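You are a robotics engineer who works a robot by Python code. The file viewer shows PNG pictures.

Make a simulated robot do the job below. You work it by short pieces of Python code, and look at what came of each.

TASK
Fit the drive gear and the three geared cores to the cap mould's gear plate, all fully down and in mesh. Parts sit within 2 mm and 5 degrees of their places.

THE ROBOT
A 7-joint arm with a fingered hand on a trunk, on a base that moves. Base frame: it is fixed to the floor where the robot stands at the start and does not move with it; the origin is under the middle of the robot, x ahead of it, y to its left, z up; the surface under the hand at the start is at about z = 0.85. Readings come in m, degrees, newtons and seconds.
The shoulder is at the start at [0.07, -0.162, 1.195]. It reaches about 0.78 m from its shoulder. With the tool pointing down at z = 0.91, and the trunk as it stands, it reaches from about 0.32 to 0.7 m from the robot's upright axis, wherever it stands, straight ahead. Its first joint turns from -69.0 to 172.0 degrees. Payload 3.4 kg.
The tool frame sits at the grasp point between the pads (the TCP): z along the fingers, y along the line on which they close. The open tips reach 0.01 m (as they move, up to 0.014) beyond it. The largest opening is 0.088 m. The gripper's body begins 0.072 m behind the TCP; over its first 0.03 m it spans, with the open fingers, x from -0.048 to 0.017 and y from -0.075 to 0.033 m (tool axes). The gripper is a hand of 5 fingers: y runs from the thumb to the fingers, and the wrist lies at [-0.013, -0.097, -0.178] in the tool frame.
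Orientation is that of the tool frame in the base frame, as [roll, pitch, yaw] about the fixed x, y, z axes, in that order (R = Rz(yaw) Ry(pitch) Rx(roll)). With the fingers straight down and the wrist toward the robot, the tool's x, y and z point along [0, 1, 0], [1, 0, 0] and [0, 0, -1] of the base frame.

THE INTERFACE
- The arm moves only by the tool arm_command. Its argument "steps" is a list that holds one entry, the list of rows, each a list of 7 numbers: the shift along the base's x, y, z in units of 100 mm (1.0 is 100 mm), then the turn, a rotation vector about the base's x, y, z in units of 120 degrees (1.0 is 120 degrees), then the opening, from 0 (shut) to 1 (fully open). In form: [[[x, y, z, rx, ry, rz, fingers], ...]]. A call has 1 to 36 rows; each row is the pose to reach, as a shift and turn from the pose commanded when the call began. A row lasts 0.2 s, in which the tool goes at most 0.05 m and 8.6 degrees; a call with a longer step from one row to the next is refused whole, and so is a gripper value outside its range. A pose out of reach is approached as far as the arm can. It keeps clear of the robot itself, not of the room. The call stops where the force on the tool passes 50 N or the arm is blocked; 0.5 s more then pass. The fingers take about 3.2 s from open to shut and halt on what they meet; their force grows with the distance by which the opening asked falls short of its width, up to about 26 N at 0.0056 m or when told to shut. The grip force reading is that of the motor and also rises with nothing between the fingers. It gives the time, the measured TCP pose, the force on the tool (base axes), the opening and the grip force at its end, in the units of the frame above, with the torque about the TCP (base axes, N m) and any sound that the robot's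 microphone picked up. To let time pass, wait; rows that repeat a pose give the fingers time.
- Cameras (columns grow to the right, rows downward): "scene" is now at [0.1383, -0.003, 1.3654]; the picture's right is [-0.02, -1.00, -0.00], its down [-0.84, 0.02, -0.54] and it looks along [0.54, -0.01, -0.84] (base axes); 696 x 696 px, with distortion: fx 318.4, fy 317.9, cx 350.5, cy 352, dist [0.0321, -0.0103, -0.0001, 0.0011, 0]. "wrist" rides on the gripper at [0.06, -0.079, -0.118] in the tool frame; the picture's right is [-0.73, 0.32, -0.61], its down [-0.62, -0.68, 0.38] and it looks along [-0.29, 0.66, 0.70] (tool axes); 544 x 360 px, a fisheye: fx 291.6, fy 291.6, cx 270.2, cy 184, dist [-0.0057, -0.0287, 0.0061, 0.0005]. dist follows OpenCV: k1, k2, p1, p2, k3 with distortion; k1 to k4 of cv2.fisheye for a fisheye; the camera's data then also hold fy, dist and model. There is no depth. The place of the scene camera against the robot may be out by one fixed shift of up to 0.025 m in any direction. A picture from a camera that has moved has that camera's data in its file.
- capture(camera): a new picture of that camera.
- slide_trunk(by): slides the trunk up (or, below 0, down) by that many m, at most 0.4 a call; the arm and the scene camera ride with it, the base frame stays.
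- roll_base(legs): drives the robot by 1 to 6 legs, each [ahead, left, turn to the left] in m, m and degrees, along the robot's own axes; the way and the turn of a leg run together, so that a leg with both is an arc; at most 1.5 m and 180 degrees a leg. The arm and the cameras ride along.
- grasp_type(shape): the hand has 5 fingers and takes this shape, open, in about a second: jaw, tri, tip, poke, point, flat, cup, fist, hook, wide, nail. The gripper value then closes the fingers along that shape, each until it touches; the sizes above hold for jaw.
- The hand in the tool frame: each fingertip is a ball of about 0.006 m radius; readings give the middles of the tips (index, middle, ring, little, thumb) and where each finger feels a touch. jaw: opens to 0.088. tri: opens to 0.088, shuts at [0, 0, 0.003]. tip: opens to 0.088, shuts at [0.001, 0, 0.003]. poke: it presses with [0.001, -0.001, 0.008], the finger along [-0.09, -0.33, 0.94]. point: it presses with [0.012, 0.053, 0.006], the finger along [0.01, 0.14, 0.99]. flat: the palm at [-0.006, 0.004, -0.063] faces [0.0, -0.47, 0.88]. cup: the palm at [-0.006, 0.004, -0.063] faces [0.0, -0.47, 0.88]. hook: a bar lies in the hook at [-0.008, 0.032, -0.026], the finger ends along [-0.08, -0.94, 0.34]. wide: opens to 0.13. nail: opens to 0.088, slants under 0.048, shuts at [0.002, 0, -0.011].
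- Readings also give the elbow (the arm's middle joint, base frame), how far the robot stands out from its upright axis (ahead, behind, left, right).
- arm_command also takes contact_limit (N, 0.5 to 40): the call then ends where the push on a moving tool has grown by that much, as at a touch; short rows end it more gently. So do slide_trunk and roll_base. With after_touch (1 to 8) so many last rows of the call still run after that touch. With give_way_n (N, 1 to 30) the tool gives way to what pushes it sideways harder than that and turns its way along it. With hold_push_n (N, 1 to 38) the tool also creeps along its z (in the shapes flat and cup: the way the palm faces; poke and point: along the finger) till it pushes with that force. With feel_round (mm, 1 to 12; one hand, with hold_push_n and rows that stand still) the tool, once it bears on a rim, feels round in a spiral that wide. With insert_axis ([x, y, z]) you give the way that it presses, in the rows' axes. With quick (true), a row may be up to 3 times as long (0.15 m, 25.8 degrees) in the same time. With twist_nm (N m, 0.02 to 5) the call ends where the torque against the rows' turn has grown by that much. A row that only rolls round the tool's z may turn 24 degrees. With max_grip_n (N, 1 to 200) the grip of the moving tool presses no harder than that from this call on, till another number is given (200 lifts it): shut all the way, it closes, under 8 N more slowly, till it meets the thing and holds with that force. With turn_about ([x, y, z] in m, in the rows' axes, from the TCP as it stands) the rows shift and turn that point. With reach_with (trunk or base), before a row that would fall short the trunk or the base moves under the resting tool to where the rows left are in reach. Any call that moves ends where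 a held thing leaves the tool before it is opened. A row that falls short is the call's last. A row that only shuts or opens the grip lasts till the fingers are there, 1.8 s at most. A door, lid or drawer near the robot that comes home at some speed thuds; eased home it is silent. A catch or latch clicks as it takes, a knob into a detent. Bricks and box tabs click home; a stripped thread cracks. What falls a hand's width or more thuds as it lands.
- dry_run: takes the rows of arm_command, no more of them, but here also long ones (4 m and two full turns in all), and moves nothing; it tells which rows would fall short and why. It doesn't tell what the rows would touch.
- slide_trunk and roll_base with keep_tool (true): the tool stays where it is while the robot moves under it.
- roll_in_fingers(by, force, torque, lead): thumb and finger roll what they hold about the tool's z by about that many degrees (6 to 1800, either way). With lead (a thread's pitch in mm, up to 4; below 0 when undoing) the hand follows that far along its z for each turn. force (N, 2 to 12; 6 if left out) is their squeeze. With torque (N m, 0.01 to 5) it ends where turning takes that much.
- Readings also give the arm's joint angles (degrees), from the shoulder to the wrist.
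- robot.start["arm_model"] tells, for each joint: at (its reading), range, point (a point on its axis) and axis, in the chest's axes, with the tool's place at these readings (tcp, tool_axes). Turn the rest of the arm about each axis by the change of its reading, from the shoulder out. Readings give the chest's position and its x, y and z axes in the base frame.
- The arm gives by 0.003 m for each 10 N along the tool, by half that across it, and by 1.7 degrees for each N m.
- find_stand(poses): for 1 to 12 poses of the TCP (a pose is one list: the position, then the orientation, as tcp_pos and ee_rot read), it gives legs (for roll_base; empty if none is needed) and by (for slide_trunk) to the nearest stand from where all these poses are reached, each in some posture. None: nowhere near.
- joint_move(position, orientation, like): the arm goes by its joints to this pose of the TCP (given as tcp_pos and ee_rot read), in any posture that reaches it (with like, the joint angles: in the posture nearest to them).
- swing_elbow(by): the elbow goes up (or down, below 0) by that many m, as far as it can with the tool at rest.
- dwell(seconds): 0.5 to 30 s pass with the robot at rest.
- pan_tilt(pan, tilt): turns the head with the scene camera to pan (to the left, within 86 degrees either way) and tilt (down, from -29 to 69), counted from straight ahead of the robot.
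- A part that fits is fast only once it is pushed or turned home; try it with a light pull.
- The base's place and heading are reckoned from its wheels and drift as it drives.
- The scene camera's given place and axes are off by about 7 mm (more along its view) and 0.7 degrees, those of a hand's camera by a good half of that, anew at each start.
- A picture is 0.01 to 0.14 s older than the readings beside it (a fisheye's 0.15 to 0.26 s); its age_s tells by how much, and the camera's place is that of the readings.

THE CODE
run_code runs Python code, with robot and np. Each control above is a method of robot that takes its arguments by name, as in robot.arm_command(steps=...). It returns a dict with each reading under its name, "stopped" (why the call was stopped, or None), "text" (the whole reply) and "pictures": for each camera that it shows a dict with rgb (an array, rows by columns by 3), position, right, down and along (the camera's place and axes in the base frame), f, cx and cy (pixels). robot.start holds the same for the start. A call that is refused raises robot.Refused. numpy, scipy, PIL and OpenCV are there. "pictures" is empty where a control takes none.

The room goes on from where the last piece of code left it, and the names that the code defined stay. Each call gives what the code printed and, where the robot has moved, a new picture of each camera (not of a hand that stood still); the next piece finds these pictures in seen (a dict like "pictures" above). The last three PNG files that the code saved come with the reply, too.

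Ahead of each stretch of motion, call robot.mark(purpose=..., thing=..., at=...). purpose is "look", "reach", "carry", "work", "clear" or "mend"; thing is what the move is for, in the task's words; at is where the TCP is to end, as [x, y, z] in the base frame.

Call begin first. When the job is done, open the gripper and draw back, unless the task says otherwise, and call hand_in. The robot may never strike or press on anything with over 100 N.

Request:
begin()

```text
The code runs in /workdir/runs/start0.
clock: 0.0
tcp_pos: [0.3935, 0.0406, 1.1134]
ee_rot: [180.0, 0.0, 89.8]
force: [0.0, 0.4, -0.8]
moment: [-0.02, 0.01, -0.02]
opening: 0.0883
gripper_force: 0.0
shape: jaw
fingertips: [[0.0042, 0.0488, 0.0019], [-0.0092, 0.0493, 0.0025], [-0.0238, 0.05, 0.0006], [-0.0363, 0.0472, -0.0162], [0.0004, -0.0496, 0.0008]]
joint angles: [134.1, 13.8, -110.1, 126.4, 84.6, -71.1, 112.3]
elbow: [0.2972, -0.2104, 1.4003]
trunk travel left (down, up): [-0.681, 0.259]
robot x, y, heading: [-0.0057, -0.0034, -0.2]
stands out: [0.458, 0.261, 0.261, 0.281]
chest position: [0.0008, -0.0008, 1.1938]
chest axes: [[1.0, 0.0, -0.0006], [0.0, 1.0, 0.0009], [0.0006, -0.0009, 1.0]]
head pan, tilt: [-1.2, 57.3]
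at 0 s; pictures: scene, wrist
```

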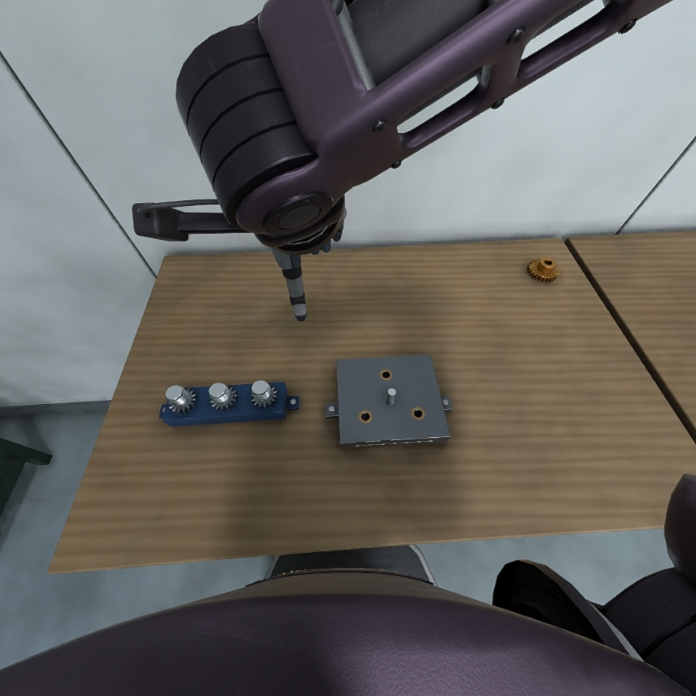

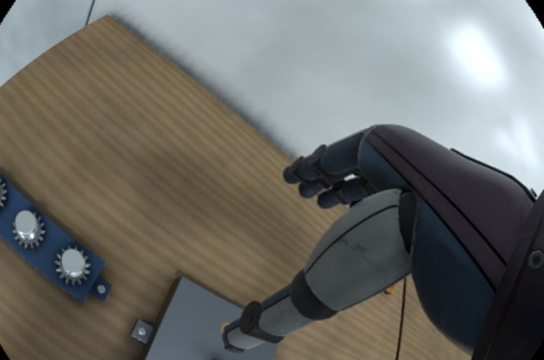

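```python
import cv2, os
from PIL import Image
S=robot.start
print(S.keys())
for k,p in S['pictures'].items():
    print(k,{a:(b if a!='rgb' else b.shape) for a,b in p.items()})
print(S['arm_model'])
def crop(p,box,s,name):
    im=Image.fromarray(p['rgb'] if isinstance(p,dict) else p).crop(box)
    im=im.resize((int(im.width*s),int(im.height*s)),Image.BICUBIC); im.save(name)
P=S['pictures']['scene']
crop(P,(315,340,465,460),7,'a.png')
crop(P,(150,365,310,440),7,'b.png')
crop(P,(515,245,575,295),14,'c.png')
```

```text
dict_keys(['stopped', 'text', 'clock', 'tcp_pos', 'ee_rot', 'force', 'moment', 'opening', 'gripper_force', 'shape', 'fingertips', 'joint angles', 'elbow', 'trunk travel left (down, up)', 'robot x, y, heading', 'stands out', 'chest position', 'chest axes', 'head pan, tilt', 'pictures', 'arm_model'])
scene {'position': array([ 0.1383, -0.003 ,  1.3654]), 'right': array([-2.020e-02, -9.998e-01, -9.000e-04]), 'down': array([-0.8418,  0.0175, -0.5394]), 'along': array([ 0.5394, -0.0102, -0.842 ]), 'f': 318.4, 'cx': 350.5, 'cy': 352.0, 'fy': 317.9, 'dist': array([ 0.0321, -0.0103, -0.0001,  0.0011,  0.    ]), 'model': 'radial', 'age_s': 0.05, 'rgb': (696, 696, 3)}
wrist {'position': array([0.3145, 0.102 , 1.2296]), 'right': array([ 0.3232, -0.7271,  0.6057]), 'down': array([-0.6815, -0.623 , -0.3842]), 'along': array([ 0.6566, -0.2886, -0.6968]), 'f': 291.6, 'cx': 270.2, 'cy': 184.0, 'fy': 291.6, 'dist': array([-0.0057, -0.0287,  0.0061,  0.0005]), 'model': 'fisheye', 'age_s': 0.204, 'rgb': (360, 544, 3)}
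{'at': [134.1, 13.85, -110.15, 126.35, 84.55, -71.12, 112.3], 'range': [[-66.0, 170.0], [-23.0, 147.0], [-147.0, 147.0], [2.0, 144.0], [-164.0, 164.0], [-81.0, 81.0], [-172.0, 172.0]], 'point': [[0.0693, -0.0941, 0.0001], [0.0693, -0.1606, 0.0002], [0.1339, -0.1827, 0.0629], [0.296, -0.2084, 0.2065], [0.3113, -0.1253, 0.1809], [0.2953, 0.0301, 0.0966], [0.3284, 0.0301, 0.0527]], 'axis': [[0.0, -1.0, 0.0009], [0.6964, -0.0006, -0.7177], [0.6968, -0.2387, 0.6764], [-0.5946, 0.335, 0.7309], [-0.09, 0.8756, -0.4746], [0.7389, 0.3782, 0.5577], [0.6028, -0.001, -0.7979]], 'slides': [False, False, False, False, False, False, False], 'tcp': [0.3924, 0.0426, -0.0811], 'tool_axes': [[0.0016, 1.0, -0.0001], [1.0, -0.0016, 0.0012], [0.0012, -0.0001, -1.0]]}
at 0 s; pictures: a.png, b.png, c.png
```

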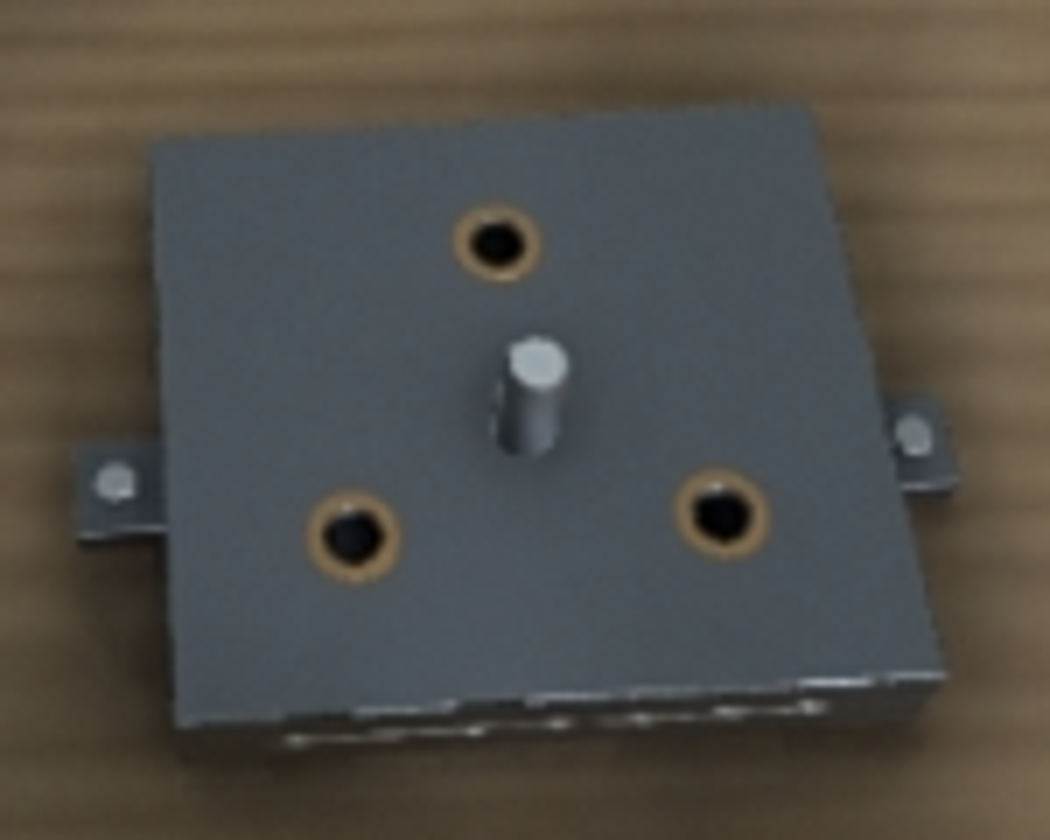

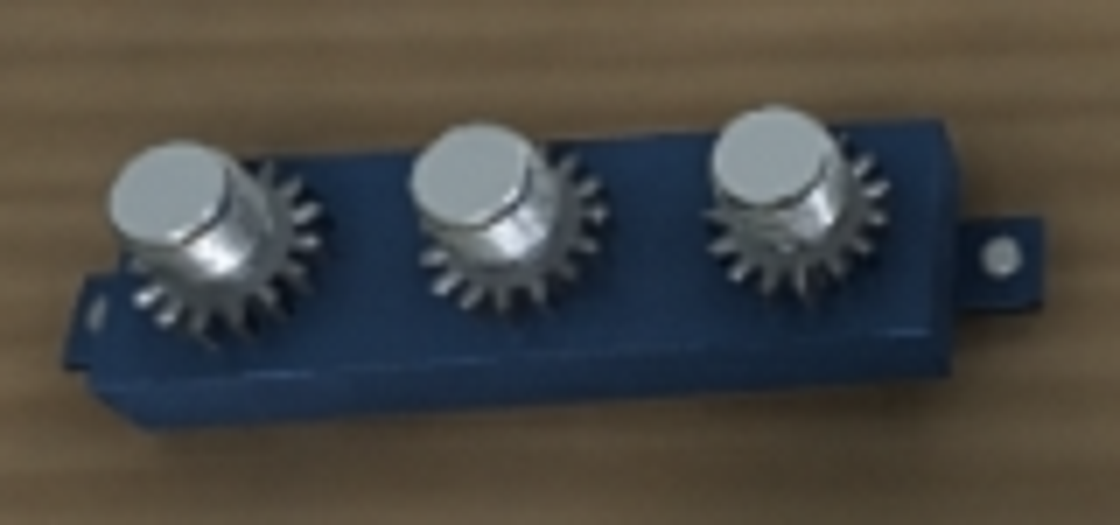

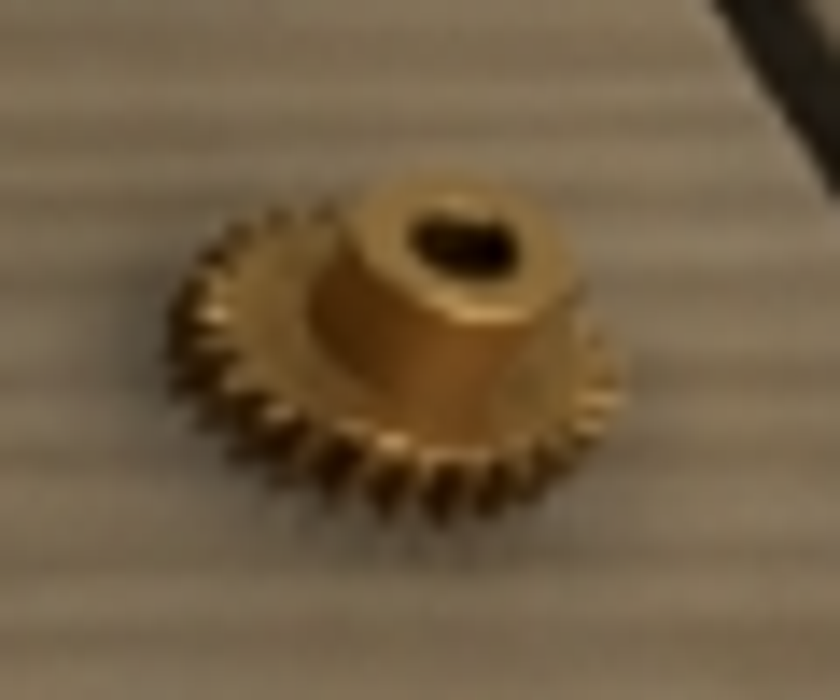

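```python
from scipy.spatial.transform import Rotation as Rot
np.set_printoptions(precision=4,suppress=True,linewidth=160)
def camK(p): return np.array([[p['f'],0,p['cx']],[0,p.get('fy',p['f']),p['cy']],[0,0,1.]])
def camR(p):
    M=np.array([p['right'],p['down'],p['along']]).T
    u,s,vt=np.linalg.svd(M); return u@vt
def ray(p,uv):
    uv=np.array(uv,float).reshape(-1,1,2)
    if p['model']=='fisheye': n=cv2.fisheye.undistortPoints(uv,camK(p),np.array(p['dist'],float))
    else: n=cv2.undistortPoints(uv,camK(p),np.array(p['dist'],float))
    n=n.reshape(-1,2); d=np.c_[n,np.ones(len(n))]@camR(p).T
    return d/np.linalg.norm(d,axis=1,keepdims=True)
def onz(p,uv,z):
    d=ray(p,uv); o=np.array(p['position']); return (o+d*((z-o[2])/d[:,2:3])).squeeze()
def proj(p,X):
    X=np.array(X,float).reshape(-1,3); c=(X-np.array(p['position']))@camR(p)
    if p['model']=='fisheye':
        r=np.hypot(c[:,0],c[:,1]); th=np.arctan2(r,c[:,2]); k=p['dist']
        td=th*(1+k[0]*th**2+k[1]*th**4+k[2]*th**6+k[3]*th**8); s=td/np.maximum(r,1e-12)
        return np.c_[p['f']*c[:,0]*s+p['cx'],p['fy']*c[:,1]*s+p['cy']]
    x=c[:,0]/c[:,2];y=c[:,1]/c[:,2];r2=x*x+y*y;k1,k2,p1,p2,k3=p['dist']
    q=1+k1*r2+k2*r2**2+k3*r2**3
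    return np.c_[p['f']*(x*q+2*p1*x*y+p2*(r2+2*x*x))+p['cx'],p['fy']*(y*q+p1*(r2+2*y*y)+2*p2*x*y)+p['cy']]
def avg(cam,n=8):
    ps=[robot.capture(camera=cam)['pictures'][cam] for i in range(n)]
    p=dict(ps[-1]); a=np.array([q['rgb'].astype(np.float32) for q in ps]); p['std']=a.std(0).mean(); p['rgbf']=a.mean(0); p['rgb']=np.clip(a.mean(0)+.5,0,255).astype(np.uint8); return p
def ortho(p,c,z,half,res,name=None,gain=1.0):
    n=int(round(2*half/res)); g=(np.arange(n)-n/2+.5)*res
    X=c[0]-g[:,None]+0*g[None,:]; Y=c[1]-g[None,:]+0*g[:,None]
    uv=proj(p,np.c_[X.ravel(),Y.ravel(),np.full(n*n,z)]).reshape(n,n,2).astype(np.float32)
    im=cv2.remap(p.get('rgbf',p['rgb']).astype(np.float32),uv[...,0],uv[...,1],cv2.INTER_CUBIC)
    im=np.clip(im*gain,0,255).astype(np.uint8)
    if name: Image.fromarray(im).save(name)
    return im
s0=avg('scene',10); w0=avg('wrist',10)
print(s0['std'],w0['std'], s0['position'], w0['position'])
def up(p,box,s,name=None,gain=1.0,interp=cv2.INTER_CUBIC):
    a=p.get('rgbf',p['rgb']).astype(np.float32)[box[1]:box[3],box[0]:box[2]]
    im=np.clip(cv2.resize(a,None,fx=s,fy=s,interpolation=interp)*gain,0,255).astype(np.uint8)
    if name: Image.fromarray(im).save(name)
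    return im
up(s0,(378,382,406,412),30,'a.png',1.5)
up(s0,(523,252,563,286),24,'b.png',1.5)
up(w0,(0,160,280,360),4,'c.png',1.3)
def px(x,y,box,s): return (box[0]+(x+.5)/s-.5, box[1]+(y+.5)/s-.5)
b=(315,340)
for z in (0.88,0.89):
    print(z); print(onz(s0,[px(497,243,b,7),px(353,536,b,7),px(722,514,b,7),px(152,144,b,7),px(808,104,b,7),px(945,678,b,7),px(178,722,b,7)],z))
print(onz(s0,[px(400,330,(515,245),14)],0.86))
print(onz(s0,[px(170,192,(150,365),7),px(474,174,(150,365),7),px(772,156,(150,365),7)],0.92))
print(robot.capture(camera='scene')['clock'] if 'clock' in robot.capture(camera='scene') else '')
```

```text
0.70549244 3.7407951 [ 0.1383 -0.003   1.3654] [0.3145 0.102  1.2296]
0.88
[[ 0.4021 -0.0686  0.88  ]
 [ 0.3266 -0.0296  0.88  ]
 [ 0.3303 -0.1145  0.88  ]
 [ 0.4325  0.0168  0.88  ]
 [ 0.4411 -0.1515  0.88  ]
 [ 0.2915 -0.1581  0.88  ]
 [ 0.2848  0.0106  0.88  ]]
0.89
[[ 0.3967 -0.0673  0.89  ]
 [ 0.3227 -0.029   0.89  ]
 [ 0.3264 -0.1122  0.89  ]
 [ 0.4264  0.0164  0.89  ]
 [ 0.4348 -0.1485  0.89  ]
 [ 0.2883 -0.1549  0.89  ]
 [ 0.2817  0.0103  0.89  ]]
[ 0.6757 -0.443   0.86  ]
[[0.3566 0.2629 0.92  ]
 [0.3594 0.198  0.92  ]
 [0.3623 0.1334 0.92  ]]
at 0 s; pictures: a.png, b.png, c.png
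```

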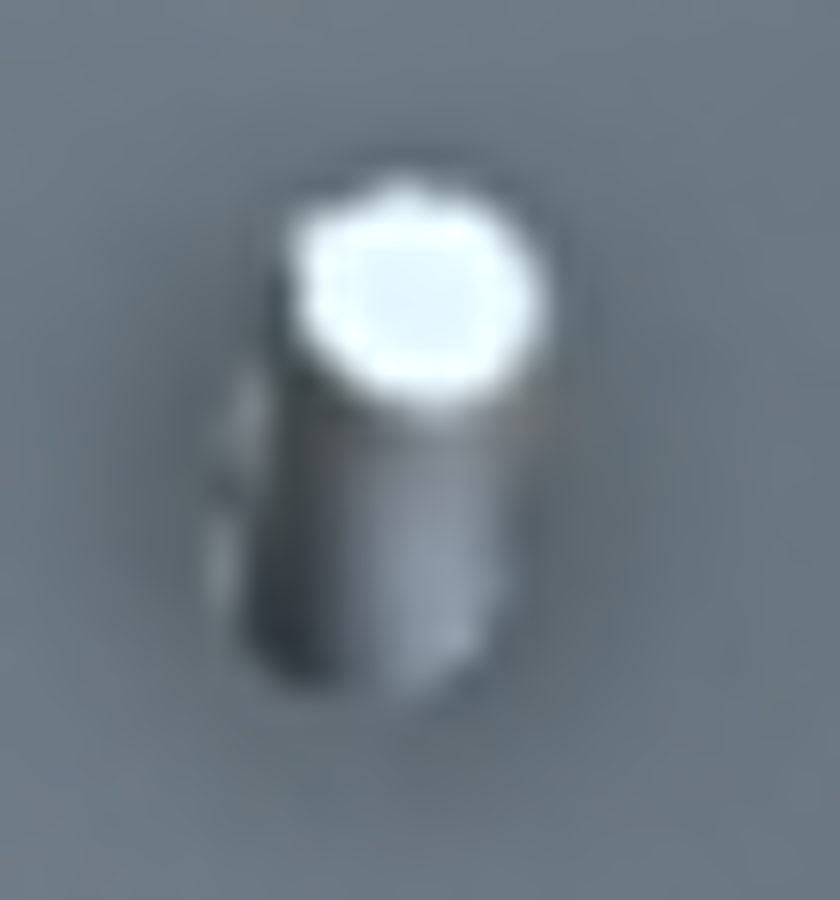

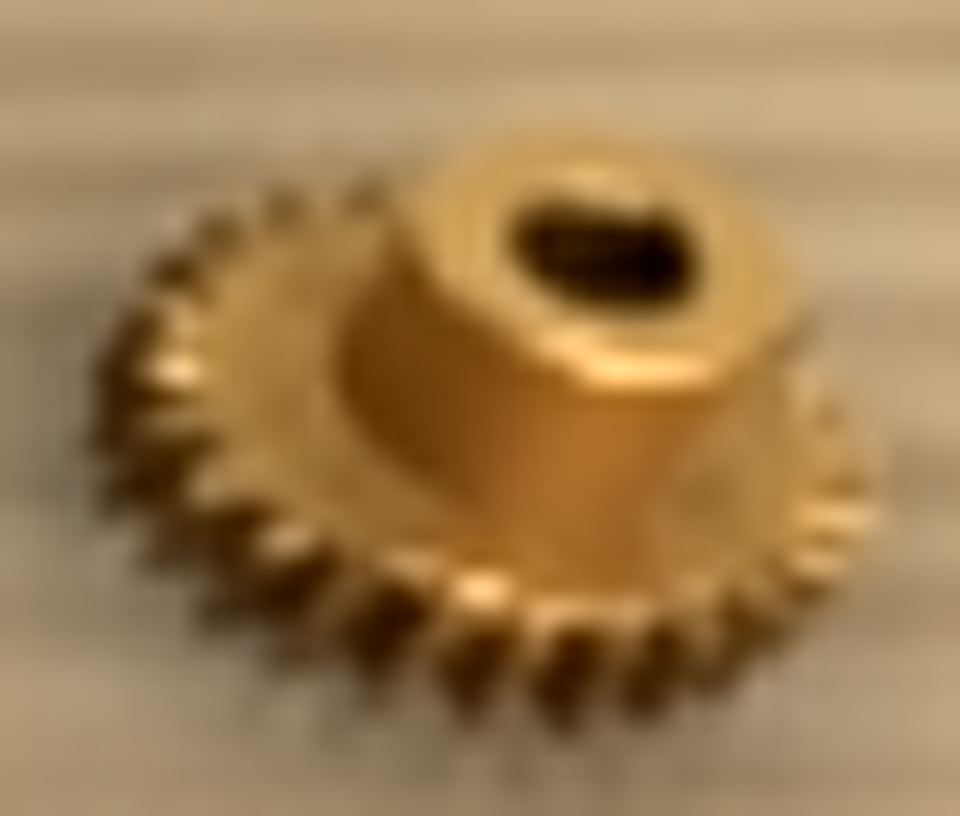

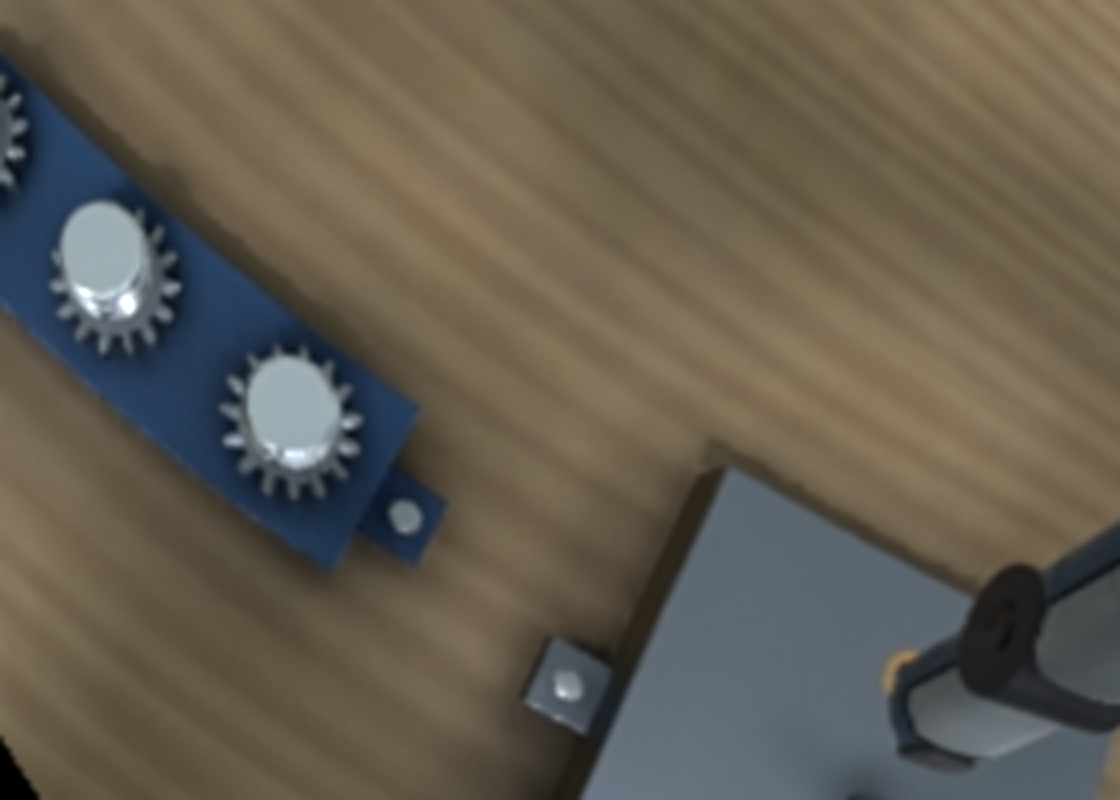

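```python
def tri(obs):
    A=np.zeros((3,3));bb=np.zeros(3)
    for p,uv in obs:
        d=ray(p,uv)[0];M=np.eye(3)-np.outer(d,d);A+=M;bb+=M@np.array(p['position'])
    X=np.linalg.solve(A,bb)
    return X,[ (proj(p,X)[0]-np.array(uv)).round(1) for p,uv in obs]
ba=(315,340);bb_=(150,365);bw=(0,160)
pairs={'corner':(px(152,144,ba,7),px(730,467,bw,4)),'pscrew':(px(115,482,ba,7),px(568,685,bw,4)),'rscrew':(px(1000,257,bb_,7),px(405,517,bw,4)),
'c3':(px(772,156,bb_,7),px(293,400,bw,4)),'c2':(px(474,174,bb_,7),px(102,245,bw,4)),'tab':((165,256),(107,15)),'rackFR':(px(942,120,bb_,7),px(418,407,bw,4)),'rackNR':(px(935,333,bb_,7),px(333,570,bw,4))}
for k,(a,b) in pairs.items(): print(k,*tri([(s0,a),(w0,b)]))
ortho(s0,(0.36,-0.07),0.885,0.11,0.00025,'a.png',1.4)
ortho(s0,(0.675,-0.44),0.86,0.05,0.000125,'b.png',1.4)
import inspect
print([m for m in dir(robot) if not m.startswith('_')])
for yaw in (30,60,90,120):
    r=robot.find_stand(poses=[[0.675,-0.44,0.88,180,0,yaw]]); print(yaw,r['text'] if r else r)
```

```text
corner [0.4178 0.0166 0.9026] [array([-0.4,  0.5]), array([ 0.9, -0.2])]
pscrew [0.3357 0.0251 0.8908] [array([-0.4,  0.4]), array([ 0.8, -0.1])]
rscrew [0.3509 0.088  0.8875] [array([-0.5,  0.3]), array([0.8, 0. ])]
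c3 [0.3509 0.1275 0.9418] [array([-0.6,  0.3]), array([0.9, 0.2])]
c2 [0.3462 0.1873 0.946 ] [array([-0.8,  0.2]), array([0.9, 0.4])]
tab [0.556  0.2892 1.0112] [array([0.1, 0.1]), array([ 0. , -0.1])]
rackFR [0.3768 0.1011 0.9059] [array([-0.9,  0.6]), array([1.4, 0.1])]
rackNR [0.3246 0.0974 0.9067] [array([-0.8,  0.4]), array([1.1, 0.1])]
['Refused', 'start']
30 legs: [[0.15, -0.075, 0.0]]
by: 0.0
60 legs: [[0.15, 0.0, 0.0]]
by: 0.0
90 legs: [[0.15, -0.075, 0.0]]
by: 0.0
120 legs: [[0.15, -0.15, 0.0]]
by: 0.0
at 0 s; pictures: scene, wrist, a.png, b.png
```

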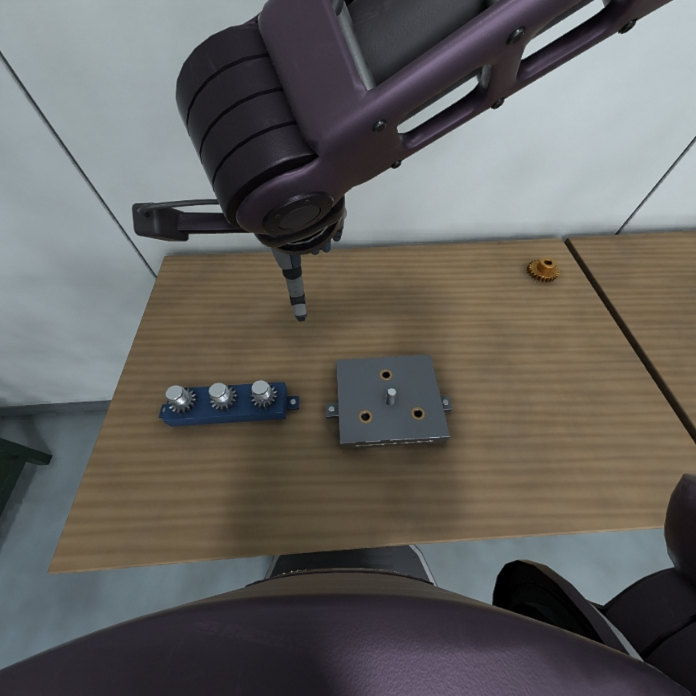

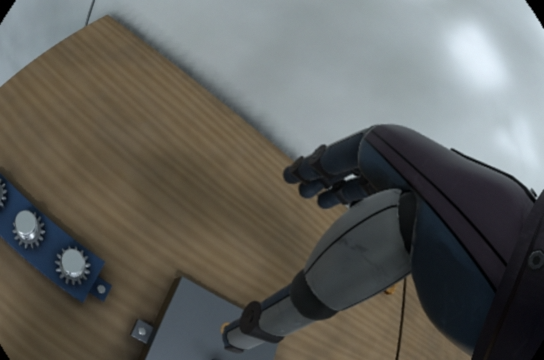

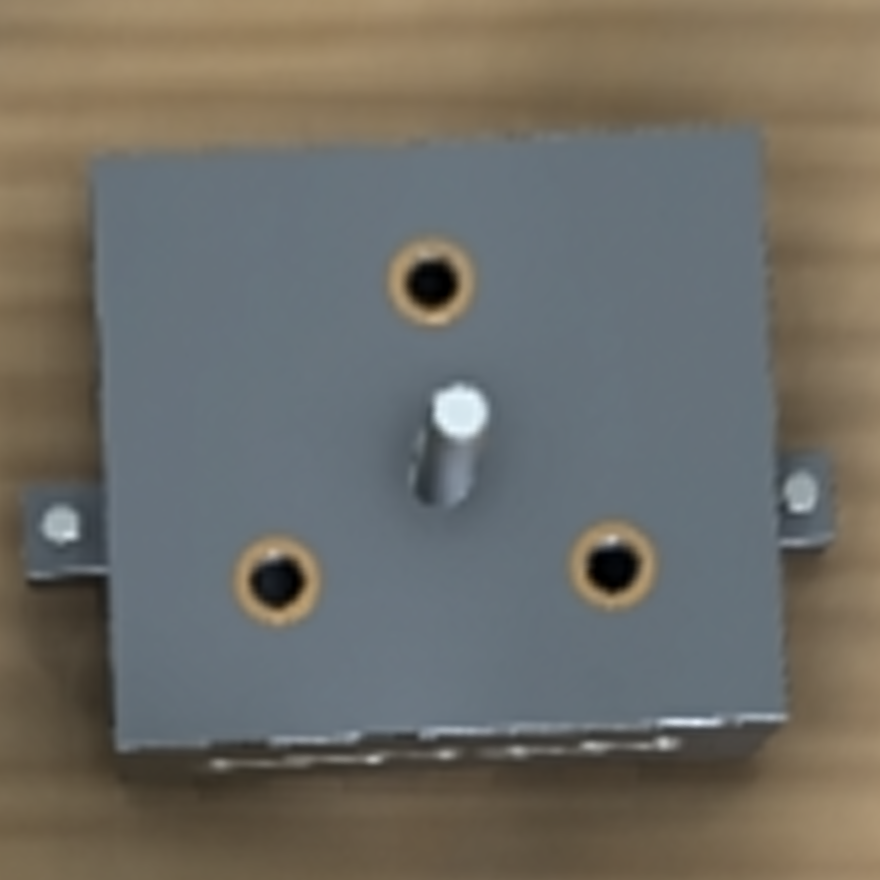

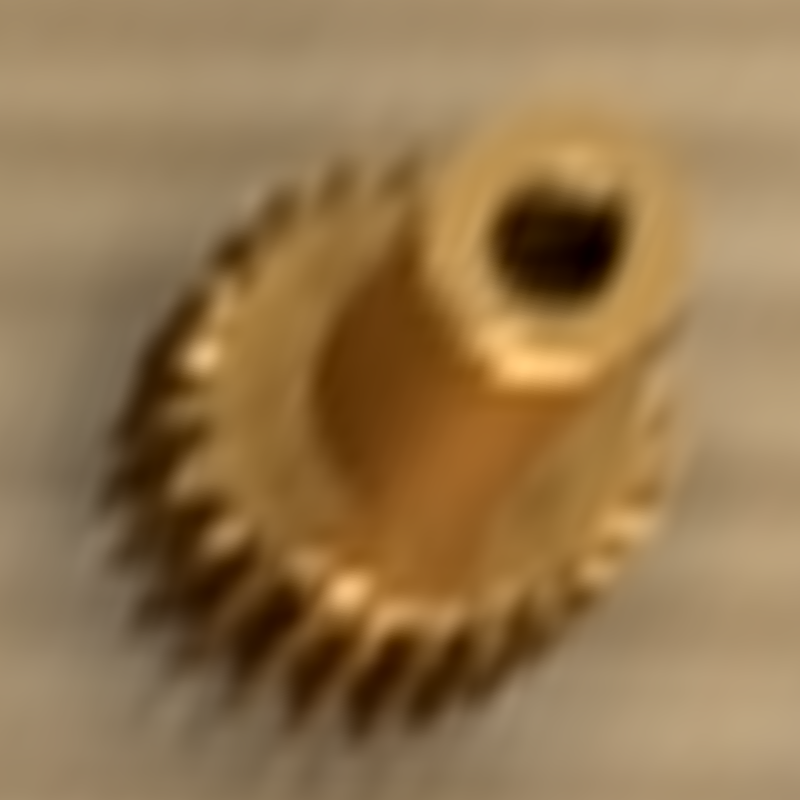

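```python
def Rm(e): return Rot.from_euler('xyz',e,degrees=True)
def Rdown(yaw): return Rm([180,0,yaw])
cur=S
def pose(r=None):
    r=r or cur
    return np.array(r['tcp_pos'],float),Rm(r['ee_rot'])
def row(p,R,g,base=None):
    p0,R0=base or pose()
    return list((np.array(p)-p0)*10)+list(np.degrees((R*R0.inv()).as_rotvec())/120)+[float(g)]
p0,R0=pose()
tips=p0+R0.apply(np.array(S['fingertips']))
print(proj(s0,tips)); print(proj(w0,tips))
up(s0,(280,290,320,330),20,'a.png',1.5)
up(w0,(200,130,380,360),4,'b.png',1.8)
print('table edge',onz(s0,[(50,572),(350,548),(660,527),(165,256),(563,238),(696,452)],0.85))
for yaw in (45,65,90):
  for P_ in ([0.675,-0.44,0.875],[0.66,-0.43,0.875],[0.675,-0.29,0.875]):
    r=robot.dry_run(steps=[[row([P_[0]-.1,P_[1]+.1,1.0],Rdown(yaw),1),row(P_,Rdown(yaw),1)]]); print(yaw,P_,r['text'],'\n')
```

```text
[[305.1996 252.1231]
 [316.6214 252.1291]
 [328.8766 250.2929]
 [339.0156 239.7701]
 [303.105  316.6388]]
[[288.5001 174.4559]
 [302.7705 187.5294]
 [320.1077 199.4306]
 [350.7168 205.1216]
 [231.7288 324.9801]]
table edge [[ 0.1332  0.3927  0.85  ]
 [ 0.1496 -0.0019  0.85  ]
 [ 0.1694 -0.4341  0.85  ]
 [ 0.7463  0.4224  0.85  ]
 [ 0.7887 -0.5343  0.85  ]
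 [ 0.2711 -0.5452  0.85  ]]
45 [0.675, -0.44, 0.875] would fall short: row 2 (row 2: the arm is stretched; short by 0.016 m and 0.0 degrees; the last pose is in reach with the trunk moved by -0.1 m; with reach_with the robot looks for a place from which the rows are in reach)
fingertips at the last pose, as now bent (base frame): [[0.713, -0.47, 0.873], [0.704, -0.481, 0.872], [0.694, -0.491, 0.875], [0.683, -0.498, 0.891], [0.639, -0.404, 0.874]] 

45 [0.66, -0.43, 0.875] every row is in reach
fingertips at the last pose, as now bent (base frame): [[0.698, -0.46, 0.873], [0.689, -0.471, 0.872], [0.679, -0.481, 0.875], [0.668, -0.488, 0.891], [0.624, -0.394, 0.874]] 

45 [0.675, -0.29, 0.875] every row is in reach
fingertips at the last pose, as now bent (base frame): [[0.713, -0.32, 0.873], [0.704, -0.331, 0.872], [0.694, -0.341, 0.875], [0.683, -0.348, 0.891], [0.639, -0.254, 0.874]] 

65 [0.675, -0.44, 0.875] would fall short: row 2 (row 2: the arm is stretched; short by 0.013 m and 0.0 degrees; the last pose is in reach with the trunk moved by -0.1 m; with reach_with the robot looks for a place from which the rows are in reach)
fingertips at the last pose, as now bent (base frame): [[0.721, -0.455, 0.873], [0.716, -0.468, 0.872], [0.71, -0.481, 0.875], [0.703, -0.492, 0.891], [0.629, -0.418, 0.874]] 

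65 [0.66, -0.43, 0.875] every row is in reach
fingertips at the last pose, as now bent (base frame): [[0.706, -0.445, 0.873], [0.701, -0.458, 0.872], [0.695, -0.471, 0.875], [0.688, -0.482, 0.891], [0.614, -0.408, 0.874]] 

65 [0.675, -0.29, 0.875] every row is in reach
fingertips at the last pose, as now bent (base frame): [[0.721, -0.305, 0.873], [0.716, -0.318, 0.872], [0.71, -0.331, 0.875], [0.703, -0.342, 0.891], [0.629, -0.268, 0.874]] 

90 [0.675, -0.44, 0.875] would fall short: row 2 (row 2: the arm is stretched; short by 0.033 m and 0.0 degrees; no clear posture reaches the last pose from here; it does with the base 0.1 m ahead and 0.0 to the left; with reach_with the robot looks for a place from which the rows are in reach)
fingertips at the last pose, as now bent (base frame): [[0.724, -0.434, 0.873], [0.725, -0.448, 0.872], [0.725, -0.462, 0.875], [0.723, -0.475, 0.891], [0.625, -0.439, 0.874]] 

90 [0.66, -0.43, 0.875] would fall short: row 2 (row 2: the arm is stretched; short by 0.012 m and 0.0 degrees; the last pose is in reach with the trunk moved by -0.05 m; with reach_with the robot looks for a place from which the rows are in reach)
fingertips at the last pose, as now bent (base frame): [[0.709, -0.424, 0.873], [0.71, -0.438, 0.872], [0.71, -0.452, 0.875], [0.708, -0.465, 0.891], [0.61, -0.429, 0.874]] 

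90 [0.675, -0.29, 0.875] every row is in reach
fingertips at the last pose, as now bent (base frame): [[0.724, -0.284, 0.873], [0.725, -0.298, 0.872], [0.725, -0.312, 0.875], [0.723, -0.325, 0.891], [0.625, -0.289, 0.874]]
at 0 s; pictures: scene, wrist, a.png, b.png
```

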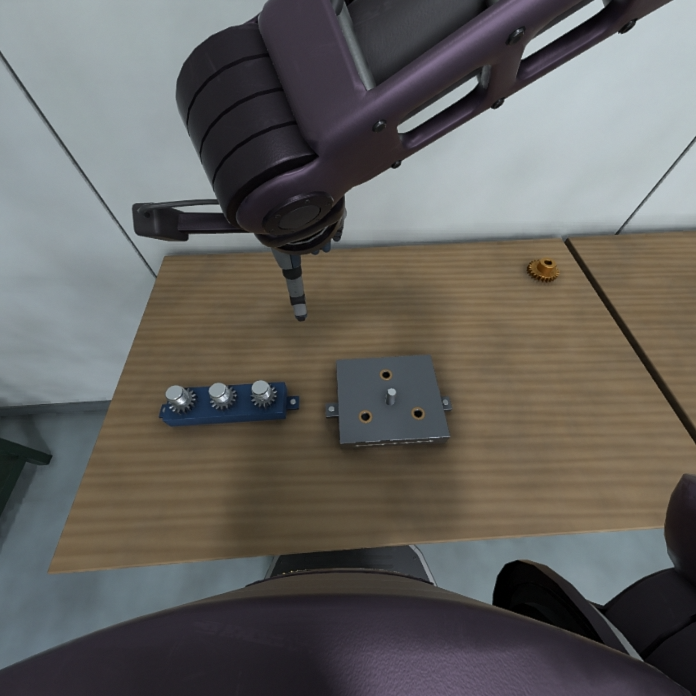

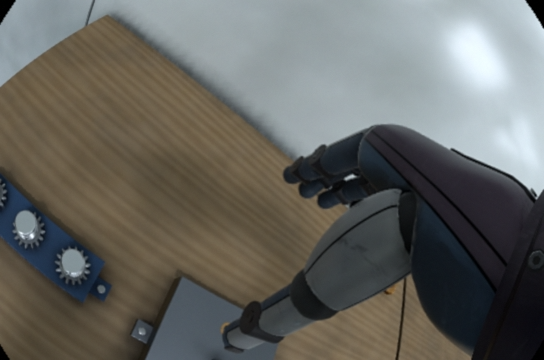

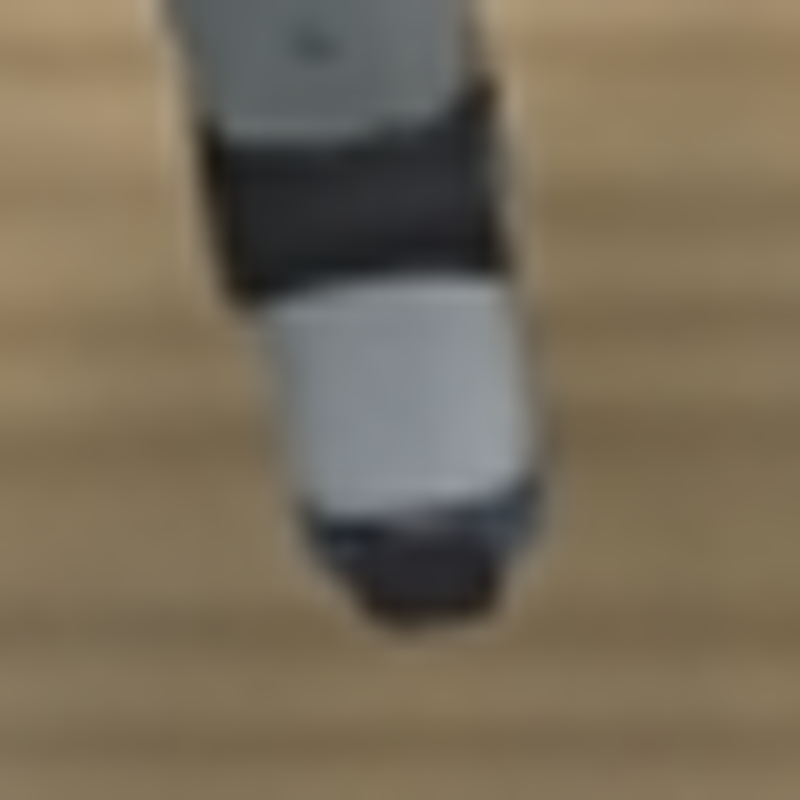

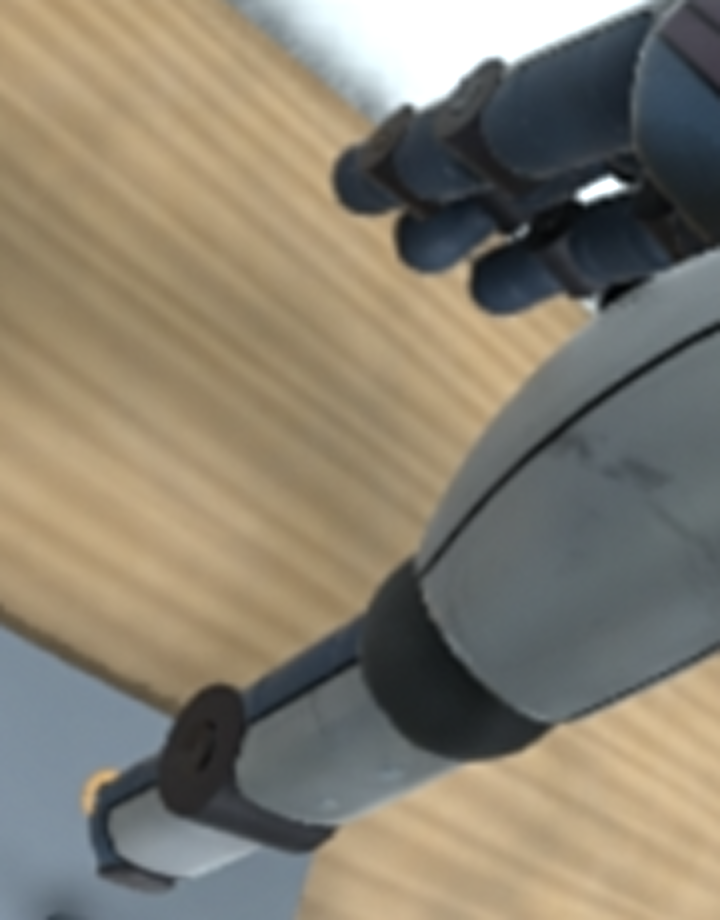

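```python
from scipy.interpolate import CubicSpline, PchipInterpolator
LOG=[]
def show(r):
    print({k:r.get(k) for k in ('stopped','clock','tcp_pos','ee_rot','force','moment','opening','gripper_force')})
def do(rows,**kw):
    global cur
    r=robot.arm_command(steps=[[list(map(float,x)) for x in rows]],**kw); cur=r; LOG.append(r); return r
def path(wps,R1,g0,g1=None,v=0.04,w=7.0,nmin=3,base=None):
    p0,R0=base or pose(); g1=g0 if g1 is None else g1
    pts=np.vstack([p0]+[np.array(x,float) for x in wps])
    d=np.r_[0,np.cumsum(np.maximum(np.linalg.norm(np.diff(pts,axis=0),axis=1),1e-6))]
    f=PchipInterpolator(d/d[-1],pts); u=np.linspace(0,1,400); q=f(u)
    L=np.r_[0,np.cumsum(np.linalg.norm(np.diff(q,axis=0),axis=1)+1e-12)]
    rv=(R1*R0.inv()).as_rotvec(); ang=np.degrees(np.linalg.norm(rv))
    n=int(max(nmin,np.ceil(1.35*L[-1]/v),np.ceil(1.35*ang/w)))
    t=np.arange(1,n+1)/n; s=0.3*t+0.7*(3*t**2-2*t**3)
    return [row(f(np.interp(x*L[-1],L,u)),Rot.from_rotvec(rv*x)*R0,g0+(g1-g0)*tt,(p0,R0)) for x,tt in zip(s,t)]
V={}
def snap(name,n=8):
    w=avg('wrist',n); s=avg('scene',3); V[name]=dict(w=w,s=s,r=cur); return w,s
V['start']=dict(w=w0,s=s0,r=S)
robot.mark(purpose='reach',thing='drive gear',at=[0.67,-0.44,0.88])
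r=robot.grasp_type(shape='tri'); cur=r; print(r['text'])
rows=path([[0.39,-0.14,0.985]],Rdown(80),1.0)
d=robot.dry_run(steps=[rows]); print(d['text'])
if 'every row' in d['text']:
    r=do(rows); print(r['text'])
    w1,s1=snap('plate')
    up(w1,(0,100,300,360),4,'a.png',1.3)
```

```text
clock: 0.9
tcp_pos: [0.3932, 0.0407, 1.1133]
ee_rot: [180.0, -0.1, 89.8]
force: [-0.2, -0.3, 0.3]
moment: [0.01, 0.0, -0.01]
opening: 0.0864
gripper_force: 0.1
shape: tri
fingertips: [[0.007, 0.0489, 0.0018], [-0.0065, 0.0502, 0.0028], [-0.0209, -0.0061, -0.0422], [-0.0314, -0.0079, -0.0461], [0.0004, -0.0496, 0.0008]]
joint angles: [134.1, 13.9, -110.1, 126.4, 84.5, -71.1, 112.4]
elbow: [0.2972, -0.2104, 1.4003]
trunk travel left (down, up): [-0.681, 0.259]
robot x, y, heading: [-0.0057, -0.0034, -0.2]
stands out: [0.457, 0.261, 0.261, 0.281]
chest position: [0.0008, -0.0008, 1.1938]
chest axes: [[1.0, 0.0, -0.0006], [0.0, 1.0, 0.0009], [0.0006, -0.0009, 1.0]]
head pan, tilt: [-1.2, 57.3]
would fall short: row 6, 7, 8 (row 6: joint 4 at its end (1 is at the shoulder); short by 0.023 m and 1.0 degrees; the last pose is in reach with the trunk moved by 0.05 m; with reach_with the robot looks for a place from which the rows are in reach)
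fingertips at the last pose, as now bent (base frame): [[0.439, -0.141, 0.983], [0.438, -0.155, 0.982], [0.38, -0.159, 1.027], [0.377, -0.168, 1.032], [0.341, -0.131, 0.984]]
at 1 s; pictures: scene, wrist
```

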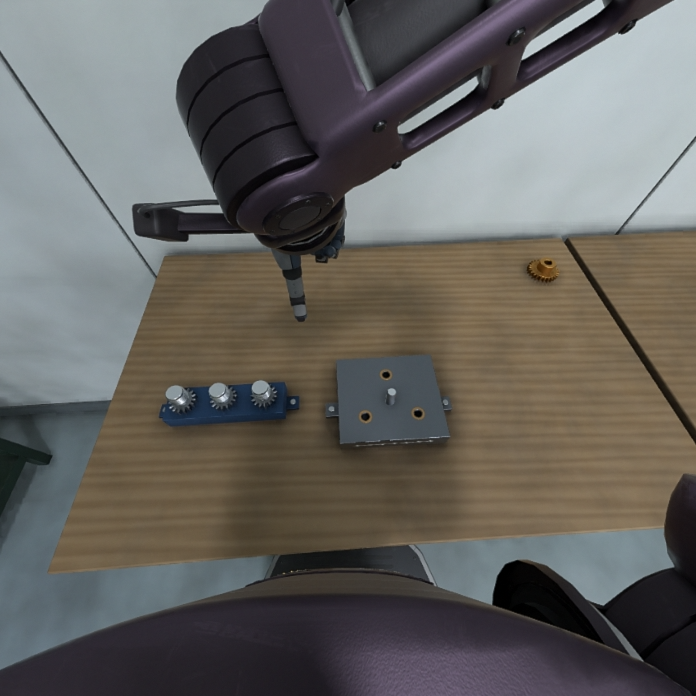

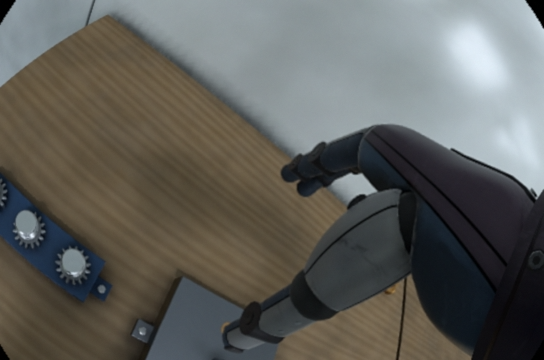

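```python
from scipy.optimize import least_squares, minimize
AM=S['arm_model']; q0=np.array(AM['at']); RNG=np.array(AM['range']); PT=np.array(AM['point']); AX=np.array(AM['axis']); AX/=np.linalg.norm(AX,axis=1,keepdims=True)
def rotm(a,t):
    K=np.array([[0,-a[2],a[1]],[a[2],0,-a[0]],[-a[1],a[0],0]]); return np.eye(3)+np.sin(t)*K+(1-np.cos(t))*K@K
def fk(q):
    R=np.eye(3);t=np.zeros(3);el=None
    for i in range(7):
        Ri=rotm(AX[i],np.radians(q[i]-q0[i]))
        if i==3: el=R@PT[3]+t
        t=t+R@(PT[i]-Ri@PT[i]); R=R@Ri
    return R@np.array(AM['tcp'])+t, R@np.array(AM['tool_axes']).T, el
def ik(p,R,dz=0,qi=None,bxy=(0,0)):
    pc=np.array(p)-np.array([0.0008+bxy[0],-0.0008+bxy[1],1.1938+dz]);M=R.as_matrix()
    qi=np.clip(q0 if qi is None else qi,RNG[:,0]+1,RNG[:,1]-1)
    def f(q):
        a,b,_=fk(q); return np.r_[(a-pc)*1000,np.degrees(Rot.from_matrix(b@M.T).as_rotvec())*3,0.3*((q-RNG.mean(1))/(np.ptp(RNG,axis=1)/2))**5]
    s=least_squares(f,qi,bounds=(RNG[:,0],RNG[:,1]),max_nfev=60); return s.x,np.linalg.norm(s.fun[:6])
for dz in (0,0.1):
  for yaw in (0,30,60,90,120,150,180):
    q,e=ik([0.353,-0.07,0.92],Rdown(yaw),dz); print(dz,yaw,q.round(0),round(e,1),fk(q)[2])
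for dz in (0,-0.05,-0.1):
  for yaw in (45,60,75):
    q,e=ik([0.675,-0.44,0.875],Rdown(yaw),dz); print('gear',dz,yaw,q.round(0),round(e,1))
for P_,yaw in (([0.42,-0.14,0.985],80),([0.43,-0.14,0.985],80),([0.43,-0.12,0.98],90)):
    print(P_,robot.dry_run(steps=[path([P_],Rdown(yaw),1.0)])['text'])
```

```text
0 0 [ 123.  -10. -147.  113.  121.  -62.  172.] 22.1 [ 0.3355 -0.0891  0.1426]
0 30 [ 111.    6. -132.  127.   84.  -81.  172.] 16.8 [ 0.3649 -0.1734  0.0936]
0 60 [ 115.    3. -141.  140.   58.  -76.  171.] 0.0 [ 0.3586 -0.1592  0.1123]
0 90 [ 116.   12. -147.  144.   34.  -69.  148.] 8.9 [ 0.3547 -0.2113  0.1108]
0 120 [ 107.   39. -139.  144.   22.  -56.  100.] 4.6 [ 0.3154 -0.342   0.0528]
0 150 [ 77.  58. -99. 137.  53. -48.  29.] 0.0 [ 0.249  -0.409  -0.0472]
0 180 [  90.   54. -112.  126.   92.  -37.  -25.] 0.0 [ 0.2712 -0.3959 -0.01  ]
0.1 0 [ 100.   -6. -147.   98.  108.  -68.  172.] 38.1 [ 0.3745 -0.112   0.0272]
0.1 30 [  93.    6. -137.  115.   71.  -81.  172.] 22.8 [ 0.3793 -0.1719 -0.0054]
0.1 60 [  95.    3. -147.  128.   45.  -81.  172.] 1.8 [ 0.3795 -0.1607  0.0026]
0.1 90 [  89.   21. -144.  133.   17.  -81.  139.] 0.0 [ 0.3639 -0.2532 -0.0292]
0.1 120 [  67.   48. -114.  132.   10.  -61.   80.] 0.0 [ 0.2721 -0.373  -0.0999]
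0.1 150 [  66.   53. -109.  126.   34.  -37.   35.] 0.0 [ 0.2547 -0.3923 -0.0903]
0.1 180 [  68.   51. -106.  115.   82.  -34.  -31.] 0.0 [ 0.267  -0.3836 -0.086 ]
gear 0 45 [  76.   27. -108.   11.   85.  -40.   43.] 11.7
gear 0 60 [  76.   29. -106.   12.   99.  -35.   18.] 9.7
gear 0 75 [  75.   32. -106.   11.  117.  -34.  -10.] 13.2
gear -0.05 45 [  82.   27. -107.   12.   86.  -47.   40.] 4.0
gear -0.05 60 [  81.   30. -105.   12.   97.  -42.   16.] 2.0
gear -0.05 75 [  81.   32. -104.   12.  113.  -41.   -9.] 5.5
gear -0.1 45 [ 86.  30. -92.  15.  71. -55.  39.] 0.0
gear -0.1 60 [ 87.  36. -96.  23.  82. -50.  23.] 0.0
gear -0.1 75 [  87.   33. -104.   12.  110.  -47.   -9.] 1.3
[0.42, -0.14, 0.985] every row is in reach
fingertips at the last pose, as now bent (base frame): [[0.469, -0.141, 0.983], [0.468, -0.155, 0.982], [0.41, -0.159, 1.027], [0.407, -0.168, 1.032], [0.371, -0.131, 0.984]]
[0.43, -0.14, 0.985] every row is in reach
fingertips at the last pose, as now bent (base frame): [[0.479, -0.141, 0.983], [0.478, -0.155, 0.982], [0.42, -0.159, 1.027], [0.417, -0.168, 1.032], [0.381, -0.131, 0.984]]
[0.43, -0.12, 0.98] every row is in reach
fingertips at the last pose, as now bent (base frame): [[0.479, -0.112, 0.978], [0.48, -0.126, 0.977], [0.424, -0.14, 1.022], [0.422, -0.15, 1.027], [0.38, -0.119, 0.979]]
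at 1 s; pictures: scene, wrist
```

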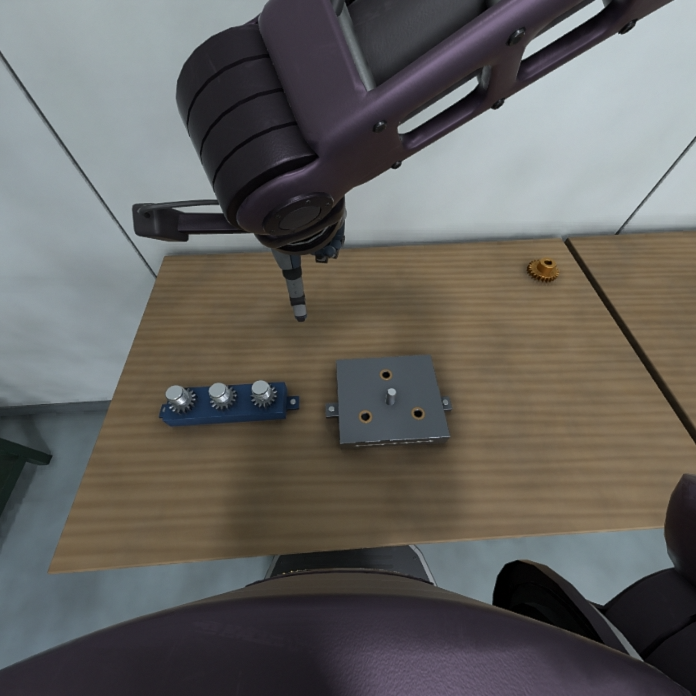

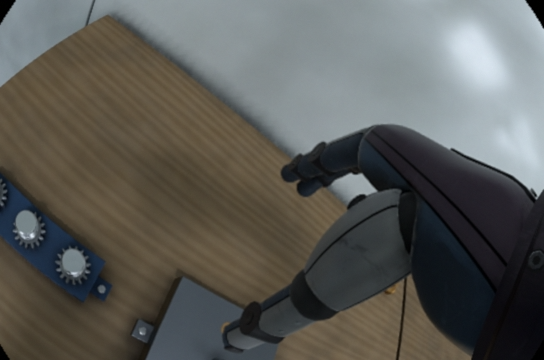

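```python
rows=path([[0.412,-0.145,0.972]],Rdown(78),1.0,0.8)
d=robot.dry_run(steps=[rows]); print(d['text'])
if 'every row' not in d['text']:
    rows=path([[0.42,-0.145,0.972]],Rdown(78),1.0,0.8)
    d=robot.dry_run(steps=[rows]); print(d['text'])
if 'every row' in d['text']:
    r=do(rows); print(r['text'])
    w1,s1=snap('plate')
    up(w1,(0,140,260,360),4,'a.png',1.3)
```

```text
every row is in reach
fingertips at the last pose, as now bent (base frame): [[0.461, -0.147, 0.97], [0.459, -0.161, 0.969], [0.402, -0.163, 1.014], [0.398, -0.173, 1.019], [0.363, -0.134, 0.971]]
clock: 3.0
tcp_pos: [0.4134, -0.1446, 0.973]
ee_rot: [179.9, 0.1, 78.1]
force: [0.4, 0.1, 0.2]
moment: [0.02, 0.04, 0.01]
opening: 0.0701
gripper_force: 0.2
shape: tri
fingertips: [[0.0067, 0.0408, 0.0026], [-0.0075, 0.041, 0.0032], [-0.0207, -0.0062, -0.0465], [-0.031, -0.0072, -0.0523], [-0.0003, -0.0412, 0.0029]]
joint angles: [121.6, 39.7, -140.2, 140.3, 45.4, -69.2, 122.8]
elbow: [0.2951, -0.3428, 1.3067]
joints allow a turn about the tool's z of: [80.0, -50.0]
trunk travel left (down, up): [-0.681, 0.259]
robot x, y, heading: [-0.0057, -0.0034, -0.2]
stands out: [0.474, 0.261, 0.261, 0.421]
chest position: [0.0006, -0.0031, 1.1952]
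chest axes: [[1.0, 0.0, -0.0006], [0.0, 1.0, 0.0019], [0.0006, -0.0019, 1.0]]
head pan, tilt: [-1.2, 57.3]
at 3 s; pictures: scene, wrist, a.png
```

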